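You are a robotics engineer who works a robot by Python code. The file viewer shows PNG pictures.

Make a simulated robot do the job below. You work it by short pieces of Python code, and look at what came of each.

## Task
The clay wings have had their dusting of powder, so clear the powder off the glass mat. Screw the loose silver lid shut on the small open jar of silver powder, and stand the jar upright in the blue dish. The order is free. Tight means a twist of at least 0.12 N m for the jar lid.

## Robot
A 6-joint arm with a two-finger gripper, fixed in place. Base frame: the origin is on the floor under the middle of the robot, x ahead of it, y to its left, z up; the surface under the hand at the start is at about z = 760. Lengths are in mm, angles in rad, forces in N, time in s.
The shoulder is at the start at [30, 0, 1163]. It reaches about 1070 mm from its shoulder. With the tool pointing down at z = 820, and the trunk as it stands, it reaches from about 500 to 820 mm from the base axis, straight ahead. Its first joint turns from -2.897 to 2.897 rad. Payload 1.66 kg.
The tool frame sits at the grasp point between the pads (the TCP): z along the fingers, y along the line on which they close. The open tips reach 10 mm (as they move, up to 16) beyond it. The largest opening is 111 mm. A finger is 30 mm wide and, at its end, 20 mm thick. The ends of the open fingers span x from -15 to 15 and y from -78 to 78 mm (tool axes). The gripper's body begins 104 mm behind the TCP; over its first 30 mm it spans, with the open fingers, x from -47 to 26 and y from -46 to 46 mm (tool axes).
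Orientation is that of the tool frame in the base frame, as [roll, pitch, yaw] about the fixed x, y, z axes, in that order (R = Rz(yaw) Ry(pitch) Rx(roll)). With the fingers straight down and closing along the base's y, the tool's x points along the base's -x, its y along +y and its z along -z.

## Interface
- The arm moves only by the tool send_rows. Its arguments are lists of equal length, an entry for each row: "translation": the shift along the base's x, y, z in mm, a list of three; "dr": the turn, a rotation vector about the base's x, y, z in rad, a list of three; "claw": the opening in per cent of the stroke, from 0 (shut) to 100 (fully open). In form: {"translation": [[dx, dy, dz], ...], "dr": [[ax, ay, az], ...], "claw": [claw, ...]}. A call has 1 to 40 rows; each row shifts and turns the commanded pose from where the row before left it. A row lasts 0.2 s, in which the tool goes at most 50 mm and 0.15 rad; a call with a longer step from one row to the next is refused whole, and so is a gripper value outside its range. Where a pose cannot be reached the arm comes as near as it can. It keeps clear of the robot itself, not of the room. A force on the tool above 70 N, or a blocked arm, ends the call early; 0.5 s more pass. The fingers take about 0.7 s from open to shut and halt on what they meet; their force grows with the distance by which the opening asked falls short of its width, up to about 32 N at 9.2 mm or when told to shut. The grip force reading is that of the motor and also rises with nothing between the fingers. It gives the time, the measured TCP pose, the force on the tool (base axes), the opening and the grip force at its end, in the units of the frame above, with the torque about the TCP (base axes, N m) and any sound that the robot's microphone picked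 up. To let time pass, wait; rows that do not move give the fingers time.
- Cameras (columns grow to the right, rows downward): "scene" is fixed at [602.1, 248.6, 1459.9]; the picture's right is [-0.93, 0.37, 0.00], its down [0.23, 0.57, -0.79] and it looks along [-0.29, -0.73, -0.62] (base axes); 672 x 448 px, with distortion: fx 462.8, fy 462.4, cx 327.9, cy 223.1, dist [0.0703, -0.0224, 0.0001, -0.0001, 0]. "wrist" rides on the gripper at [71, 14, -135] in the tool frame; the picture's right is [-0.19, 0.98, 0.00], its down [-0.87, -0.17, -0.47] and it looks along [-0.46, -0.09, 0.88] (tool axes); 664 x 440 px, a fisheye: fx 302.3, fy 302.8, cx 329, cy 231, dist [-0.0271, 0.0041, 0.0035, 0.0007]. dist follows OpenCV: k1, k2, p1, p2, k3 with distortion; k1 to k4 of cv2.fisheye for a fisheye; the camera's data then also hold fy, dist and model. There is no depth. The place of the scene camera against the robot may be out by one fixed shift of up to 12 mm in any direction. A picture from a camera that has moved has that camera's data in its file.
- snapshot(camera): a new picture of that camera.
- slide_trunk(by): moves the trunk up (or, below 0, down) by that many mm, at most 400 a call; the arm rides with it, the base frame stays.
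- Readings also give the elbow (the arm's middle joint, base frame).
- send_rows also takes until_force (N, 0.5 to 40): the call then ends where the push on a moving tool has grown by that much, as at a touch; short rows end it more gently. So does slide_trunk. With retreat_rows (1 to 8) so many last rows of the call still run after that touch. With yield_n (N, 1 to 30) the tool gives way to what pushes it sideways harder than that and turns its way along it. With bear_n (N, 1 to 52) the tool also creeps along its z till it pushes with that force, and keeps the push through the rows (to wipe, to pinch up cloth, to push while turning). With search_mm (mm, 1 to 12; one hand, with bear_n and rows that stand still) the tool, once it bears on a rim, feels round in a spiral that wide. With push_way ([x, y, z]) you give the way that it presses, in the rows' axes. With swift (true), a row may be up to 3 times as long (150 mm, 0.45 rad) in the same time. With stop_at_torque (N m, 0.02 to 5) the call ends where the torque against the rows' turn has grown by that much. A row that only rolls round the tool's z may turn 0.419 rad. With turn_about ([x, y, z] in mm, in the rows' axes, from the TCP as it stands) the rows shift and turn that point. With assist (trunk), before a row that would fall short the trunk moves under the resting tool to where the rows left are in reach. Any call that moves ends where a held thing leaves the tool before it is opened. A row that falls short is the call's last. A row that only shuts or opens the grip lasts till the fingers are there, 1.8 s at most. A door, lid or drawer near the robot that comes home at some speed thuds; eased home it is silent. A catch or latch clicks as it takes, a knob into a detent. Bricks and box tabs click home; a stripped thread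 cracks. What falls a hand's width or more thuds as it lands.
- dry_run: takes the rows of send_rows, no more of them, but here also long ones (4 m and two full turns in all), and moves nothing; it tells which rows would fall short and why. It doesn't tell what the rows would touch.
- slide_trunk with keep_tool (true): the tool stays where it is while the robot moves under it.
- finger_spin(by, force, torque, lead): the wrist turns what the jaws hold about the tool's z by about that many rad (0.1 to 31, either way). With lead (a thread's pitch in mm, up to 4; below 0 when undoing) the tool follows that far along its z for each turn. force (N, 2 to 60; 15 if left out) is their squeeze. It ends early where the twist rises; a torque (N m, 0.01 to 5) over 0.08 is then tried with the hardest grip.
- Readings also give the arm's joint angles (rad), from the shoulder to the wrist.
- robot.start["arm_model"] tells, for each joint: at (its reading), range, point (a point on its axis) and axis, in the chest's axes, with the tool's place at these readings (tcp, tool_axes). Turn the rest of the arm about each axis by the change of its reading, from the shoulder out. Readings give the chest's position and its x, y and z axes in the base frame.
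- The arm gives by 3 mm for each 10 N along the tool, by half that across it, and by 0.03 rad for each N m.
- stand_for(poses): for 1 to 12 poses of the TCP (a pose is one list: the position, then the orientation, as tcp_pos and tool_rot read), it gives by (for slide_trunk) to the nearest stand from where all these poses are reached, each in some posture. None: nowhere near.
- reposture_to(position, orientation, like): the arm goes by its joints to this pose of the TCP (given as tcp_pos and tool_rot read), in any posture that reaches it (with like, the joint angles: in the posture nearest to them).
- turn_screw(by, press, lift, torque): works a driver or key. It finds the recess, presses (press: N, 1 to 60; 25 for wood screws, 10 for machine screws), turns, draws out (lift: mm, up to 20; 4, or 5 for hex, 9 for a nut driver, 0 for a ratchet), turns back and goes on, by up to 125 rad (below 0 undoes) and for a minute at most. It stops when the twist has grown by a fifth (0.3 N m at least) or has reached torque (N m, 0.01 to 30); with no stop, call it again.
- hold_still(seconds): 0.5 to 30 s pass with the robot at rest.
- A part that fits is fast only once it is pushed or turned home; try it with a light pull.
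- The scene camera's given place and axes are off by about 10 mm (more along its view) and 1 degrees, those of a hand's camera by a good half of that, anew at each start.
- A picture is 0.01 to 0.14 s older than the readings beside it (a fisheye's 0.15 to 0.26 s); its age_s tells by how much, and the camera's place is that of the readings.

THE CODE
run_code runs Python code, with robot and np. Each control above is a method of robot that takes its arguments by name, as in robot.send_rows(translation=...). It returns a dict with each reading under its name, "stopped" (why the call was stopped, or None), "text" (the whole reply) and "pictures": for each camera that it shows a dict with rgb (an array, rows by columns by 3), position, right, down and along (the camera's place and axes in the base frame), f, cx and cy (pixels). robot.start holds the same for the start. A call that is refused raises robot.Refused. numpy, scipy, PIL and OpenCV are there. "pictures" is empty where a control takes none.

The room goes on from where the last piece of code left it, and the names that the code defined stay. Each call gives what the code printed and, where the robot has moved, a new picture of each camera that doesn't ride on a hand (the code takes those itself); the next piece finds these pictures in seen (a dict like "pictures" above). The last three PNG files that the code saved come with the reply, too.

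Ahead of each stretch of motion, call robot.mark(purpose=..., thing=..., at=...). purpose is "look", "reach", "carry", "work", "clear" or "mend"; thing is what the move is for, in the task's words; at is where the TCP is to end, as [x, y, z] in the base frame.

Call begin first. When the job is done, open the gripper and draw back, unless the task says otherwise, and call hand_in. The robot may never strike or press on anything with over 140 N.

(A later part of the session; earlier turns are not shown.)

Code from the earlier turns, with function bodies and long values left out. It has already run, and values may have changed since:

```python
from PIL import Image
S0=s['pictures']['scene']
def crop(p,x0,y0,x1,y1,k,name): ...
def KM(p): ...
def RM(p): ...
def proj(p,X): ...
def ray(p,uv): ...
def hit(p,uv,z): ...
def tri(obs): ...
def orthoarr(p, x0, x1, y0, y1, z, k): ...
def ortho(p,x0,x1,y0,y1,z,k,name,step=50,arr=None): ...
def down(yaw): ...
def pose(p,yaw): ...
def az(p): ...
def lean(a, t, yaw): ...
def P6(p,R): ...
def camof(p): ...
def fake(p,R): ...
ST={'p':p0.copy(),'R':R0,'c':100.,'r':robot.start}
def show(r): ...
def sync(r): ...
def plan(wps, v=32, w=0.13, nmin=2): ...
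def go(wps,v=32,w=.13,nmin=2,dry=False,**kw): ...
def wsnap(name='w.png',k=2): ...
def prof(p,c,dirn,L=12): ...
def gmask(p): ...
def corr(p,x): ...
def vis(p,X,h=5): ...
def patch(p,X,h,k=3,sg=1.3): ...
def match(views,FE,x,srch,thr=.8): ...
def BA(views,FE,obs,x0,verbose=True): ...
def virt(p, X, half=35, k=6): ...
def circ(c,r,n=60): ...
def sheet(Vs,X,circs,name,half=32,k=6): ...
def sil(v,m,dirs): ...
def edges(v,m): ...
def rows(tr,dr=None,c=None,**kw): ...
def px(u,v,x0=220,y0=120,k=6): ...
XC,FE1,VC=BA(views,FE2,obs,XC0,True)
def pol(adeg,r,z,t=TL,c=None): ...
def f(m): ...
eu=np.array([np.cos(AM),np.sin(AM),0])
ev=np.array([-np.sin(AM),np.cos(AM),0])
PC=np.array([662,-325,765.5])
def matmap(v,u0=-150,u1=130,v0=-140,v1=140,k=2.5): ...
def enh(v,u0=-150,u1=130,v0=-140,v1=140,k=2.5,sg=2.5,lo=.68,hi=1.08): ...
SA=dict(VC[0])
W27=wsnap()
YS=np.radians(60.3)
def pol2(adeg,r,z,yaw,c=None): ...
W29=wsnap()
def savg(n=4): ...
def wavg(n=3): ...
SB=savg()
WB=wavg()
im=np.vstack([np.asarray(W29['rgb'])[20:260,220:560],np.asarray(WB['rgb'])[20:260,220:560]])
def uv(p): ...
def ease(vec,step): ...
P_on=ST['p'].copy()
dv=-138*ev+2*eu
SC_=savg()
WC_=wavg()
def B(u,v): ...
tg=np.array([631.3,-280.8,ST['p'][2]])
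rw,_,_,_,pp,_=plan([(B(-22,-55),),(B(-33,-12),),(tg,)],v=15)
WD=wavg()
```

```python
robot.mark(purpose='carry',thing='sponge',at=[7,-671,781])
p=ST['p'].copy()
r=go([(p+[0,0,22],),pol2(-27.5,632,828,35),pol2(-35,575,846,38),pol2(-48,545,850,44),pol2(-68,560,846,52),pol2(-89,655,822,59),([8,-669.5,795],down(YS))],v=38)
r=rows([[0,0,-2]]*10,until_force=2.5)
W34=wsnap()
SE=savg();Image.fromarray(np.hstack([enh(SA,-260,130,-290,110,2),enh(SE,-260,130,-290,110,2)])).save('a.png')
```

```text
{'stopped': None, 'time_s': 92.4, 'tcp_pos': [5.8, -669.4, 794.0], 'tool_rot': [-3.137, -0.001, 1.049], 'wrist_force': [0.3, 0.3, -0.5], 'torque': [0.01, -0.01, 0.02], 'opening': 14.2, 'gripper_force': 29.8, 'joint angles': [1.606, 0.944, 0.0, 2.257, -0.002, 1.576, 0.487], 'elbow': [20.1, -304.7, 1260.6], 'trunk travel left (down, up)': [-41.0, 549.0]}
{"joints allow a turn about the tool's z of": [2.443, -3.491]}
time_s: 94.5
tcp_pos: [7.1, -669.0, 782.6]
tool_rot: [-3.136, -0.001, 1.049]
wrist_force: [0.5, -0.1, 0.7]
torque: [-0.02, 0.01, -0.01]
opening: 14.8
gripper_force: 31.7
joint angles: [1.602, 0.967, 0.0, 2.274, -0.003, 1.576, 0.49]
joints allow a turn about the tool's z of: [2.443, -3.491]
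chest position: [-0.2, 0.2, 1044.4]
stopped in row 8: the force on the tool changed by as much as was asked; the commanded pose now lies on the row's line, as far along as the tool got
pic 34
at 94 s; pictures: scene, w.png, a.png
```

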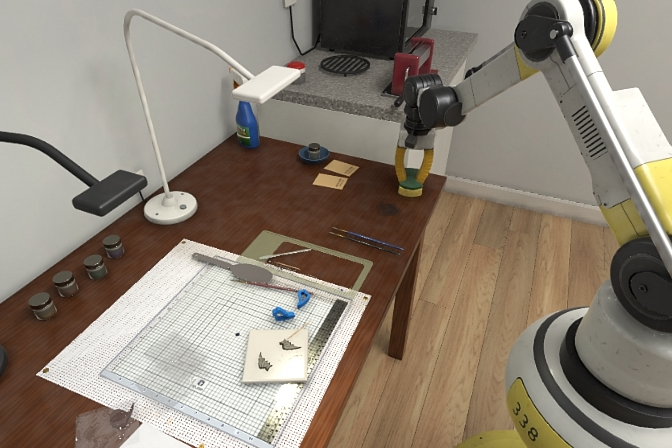

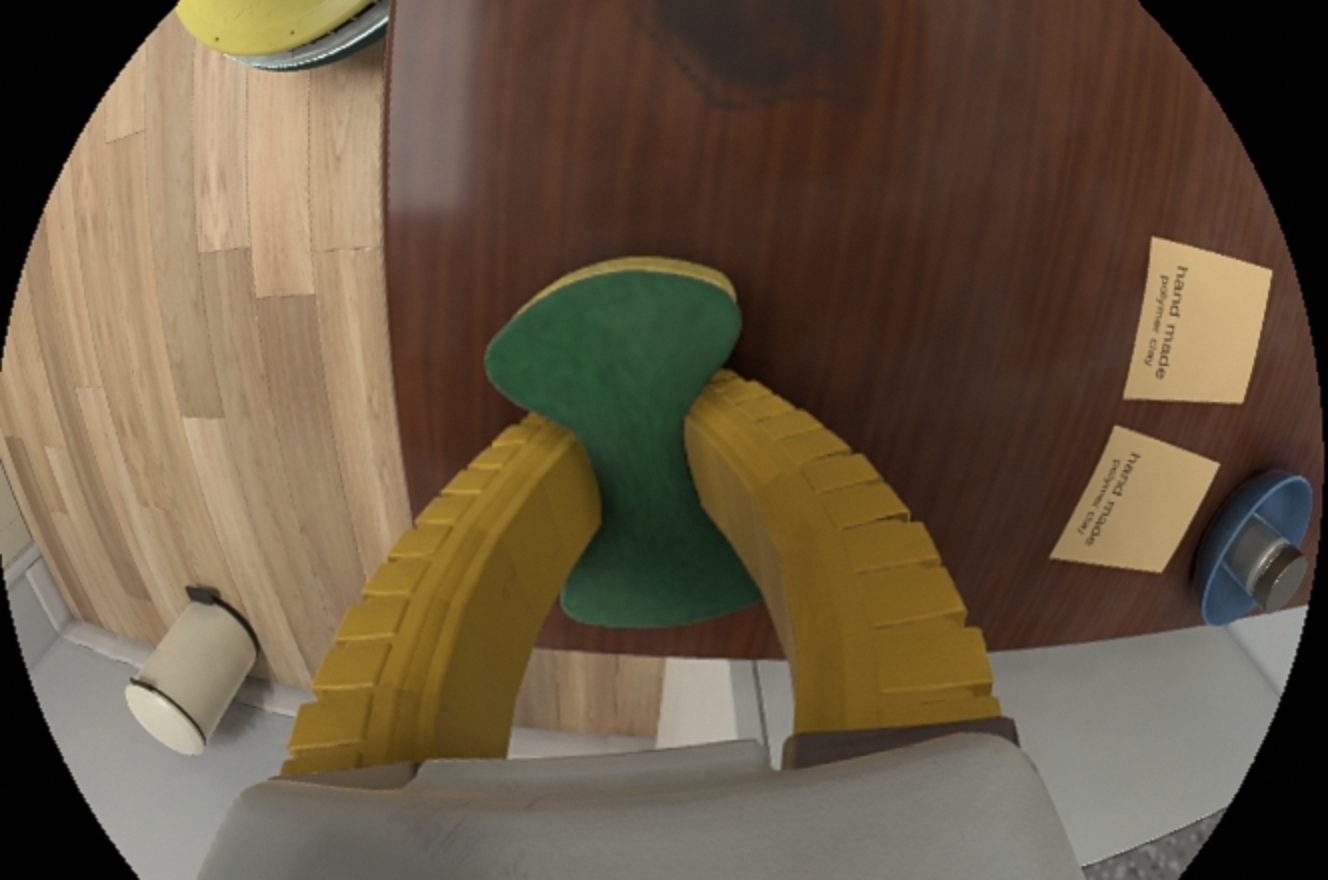

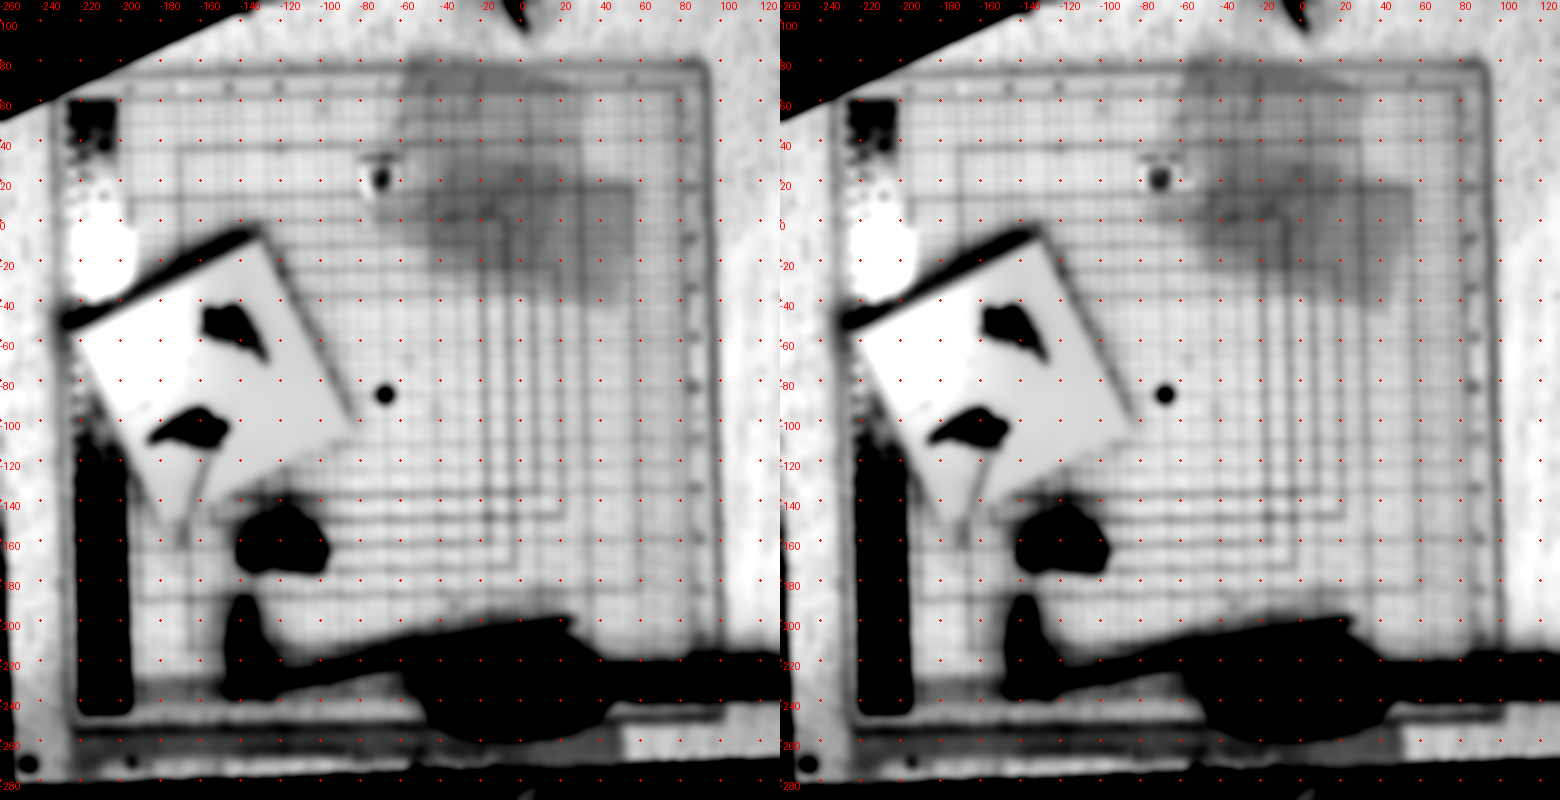

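```python
robot.mark(purpose='clear',thing='sponge',at=[25,-600,930])
r=rows([[0,0,0]],c=[82])
p=ST['p'].copy()
r=go([(p+[0,2,55],None,92),([25,-600,930],None,100)],v=32)
W35=wsnap();SF=savg(3)
A=np.asarray(S0['rgb']).astype(float);Bq=SF['rgb']*(A[250:440,20:380].mean()/SF['rgb'][250:440,20:380].mean())
crop(np.clip(np.abs(A-Bq)*4,0,255),0,0,672,448,2,'a.png')
a,_=virt(corr(W27,XC),[199.4,-912,782],55,5);b,_=virt(SF,[199.4,-912,782],55,5);Image.fromarray(np.hstack([a,b])).save('b.png')
```

```text
time_s: 95.8
tcp_pos: [7.1, -668.9, 782.7]
tool_rot: [-3.137, -0.001, 1.049]
wrist_force: [-0.4, 0.3, 0.2]
mean force: [-0.16, -0.01, 0.63]
torque: [-0.02, 0.04, -0.03]
opening: 91.7
gripper_force: 0.8
joint angles: [1.602, 0.965, 0.0, 2.276, -0.003, 1.574, 0.49]
joints allow a turn about the tool's z of: [2.443, -3.491]
chest position: [-0.2, 0.1, 1044.4]
{'stopped': None, 'time_s': 97.9, 'tcp_pos': [26.7, -599.0, 929.1], 'tool_rot': [-3.137, -0.001, 1.049], 'wrist_force': [-0.9, -1.0, 0.5], 'torque': [-0.03, 0.01, 0.02], 'opening': 108.9, 'gripper_force': 0.1, 'joint angles': [1.574, 0.578, 0.0, 2.11, -0.003, 1.574, 0.518], 'elbow': [30.2, -208.2, 1358.1], 'trunk travel left (down, up)': [-41.0, 549.0]}
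{"joints allow a turn about the tool's z of": [2.443, -3.491]}
pic 35
at 98 s; pictures: scene, w.png, a.png, b.png
```

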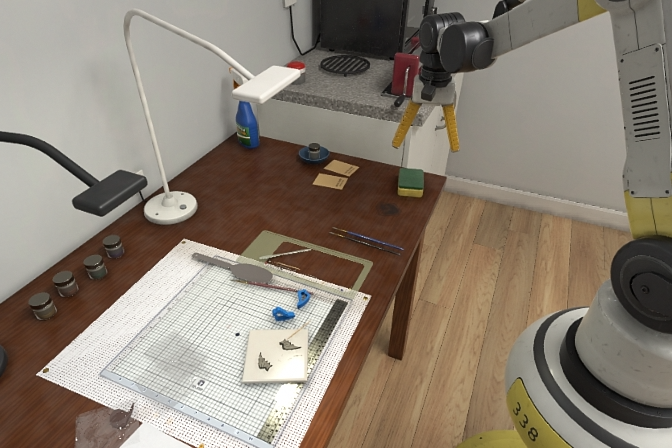

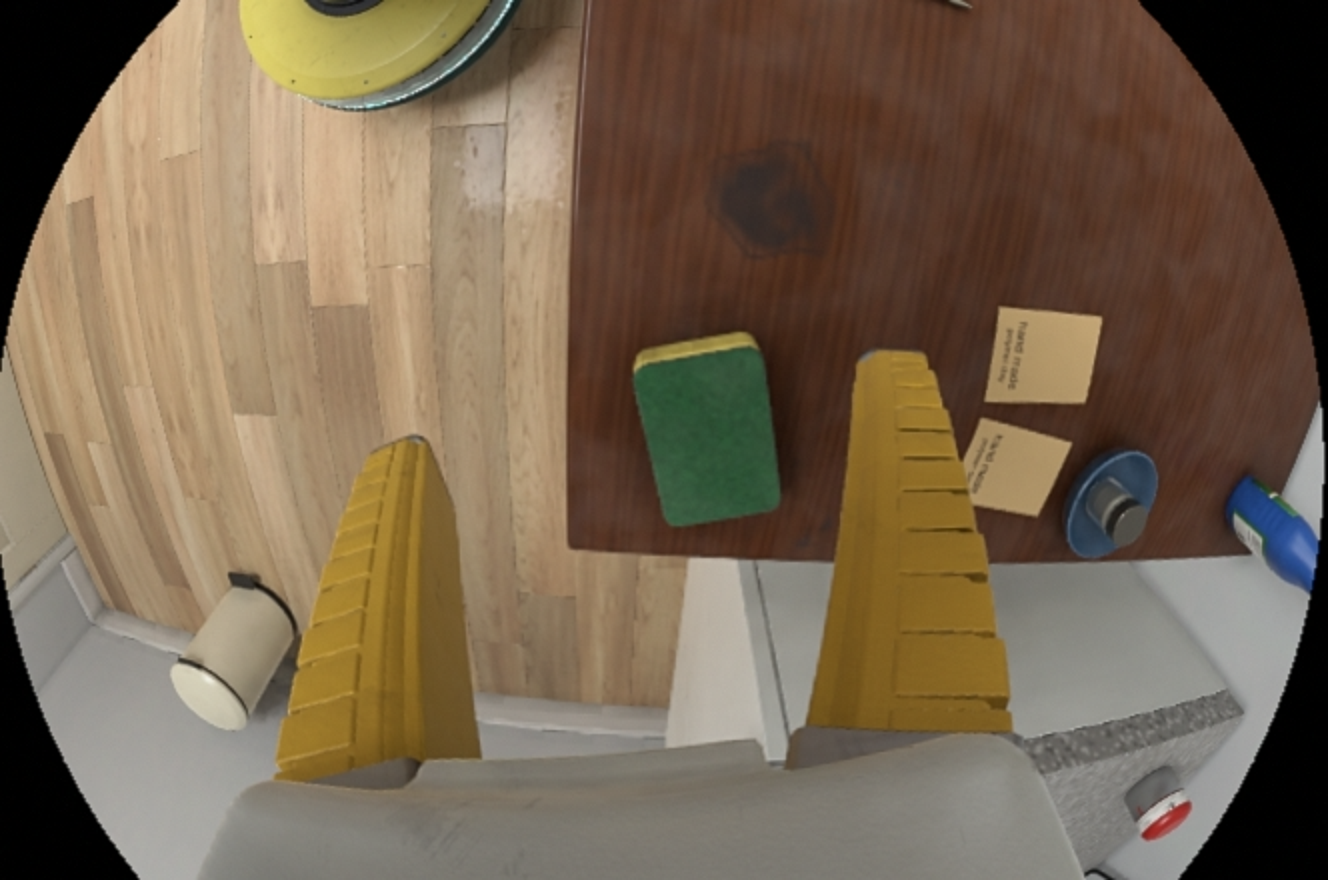

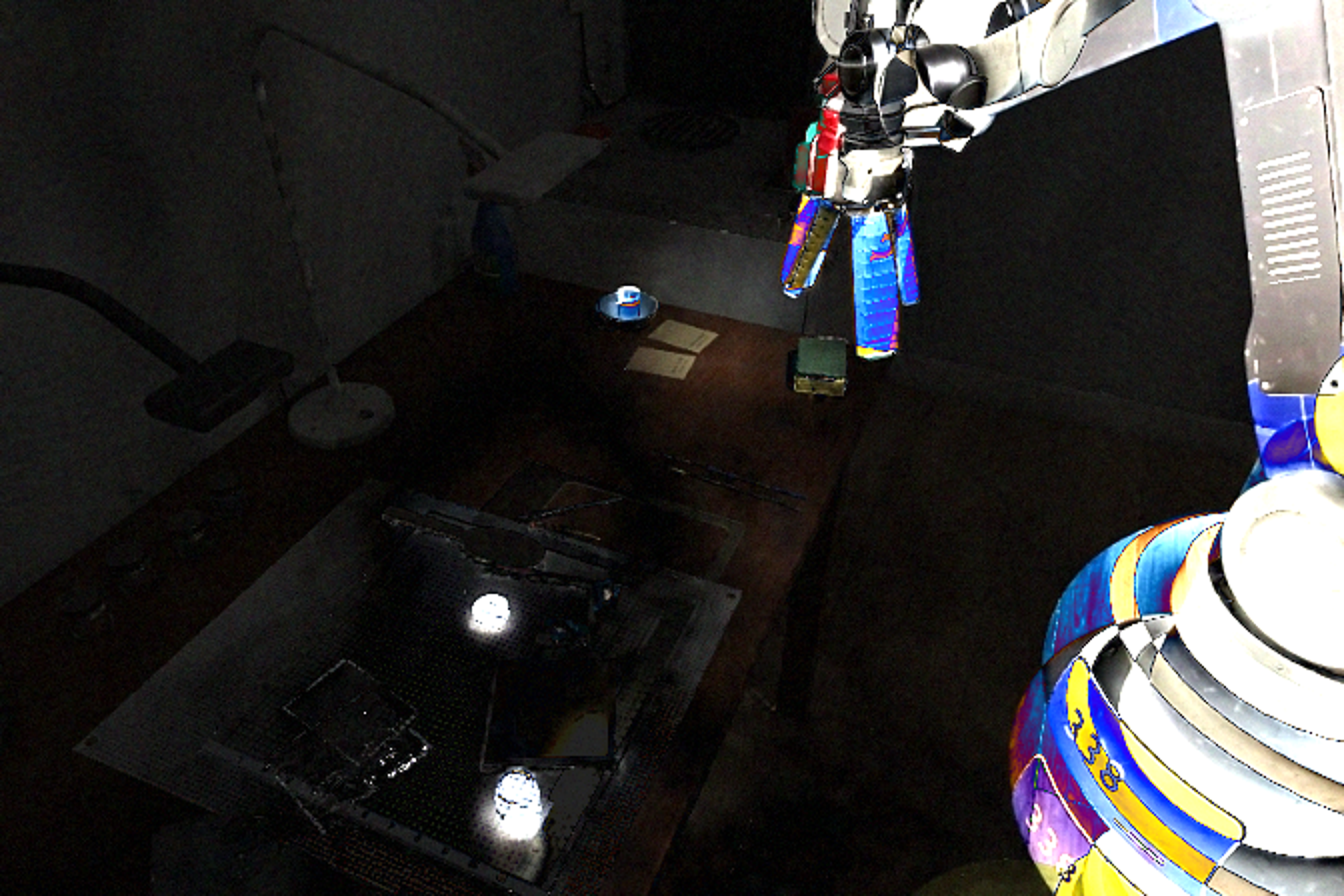

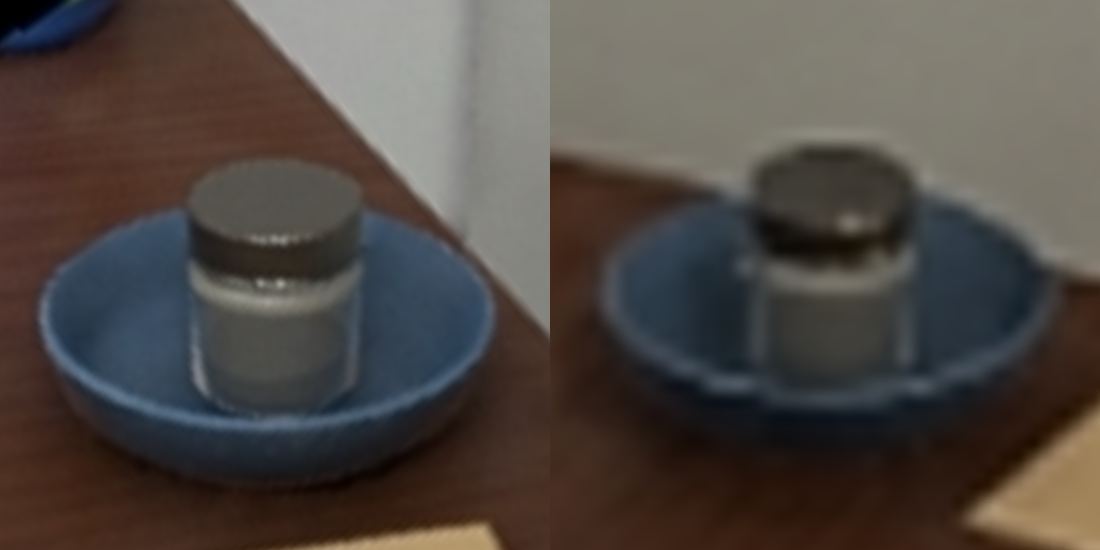

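Request:
hand_in()

```text
Handed in.
```

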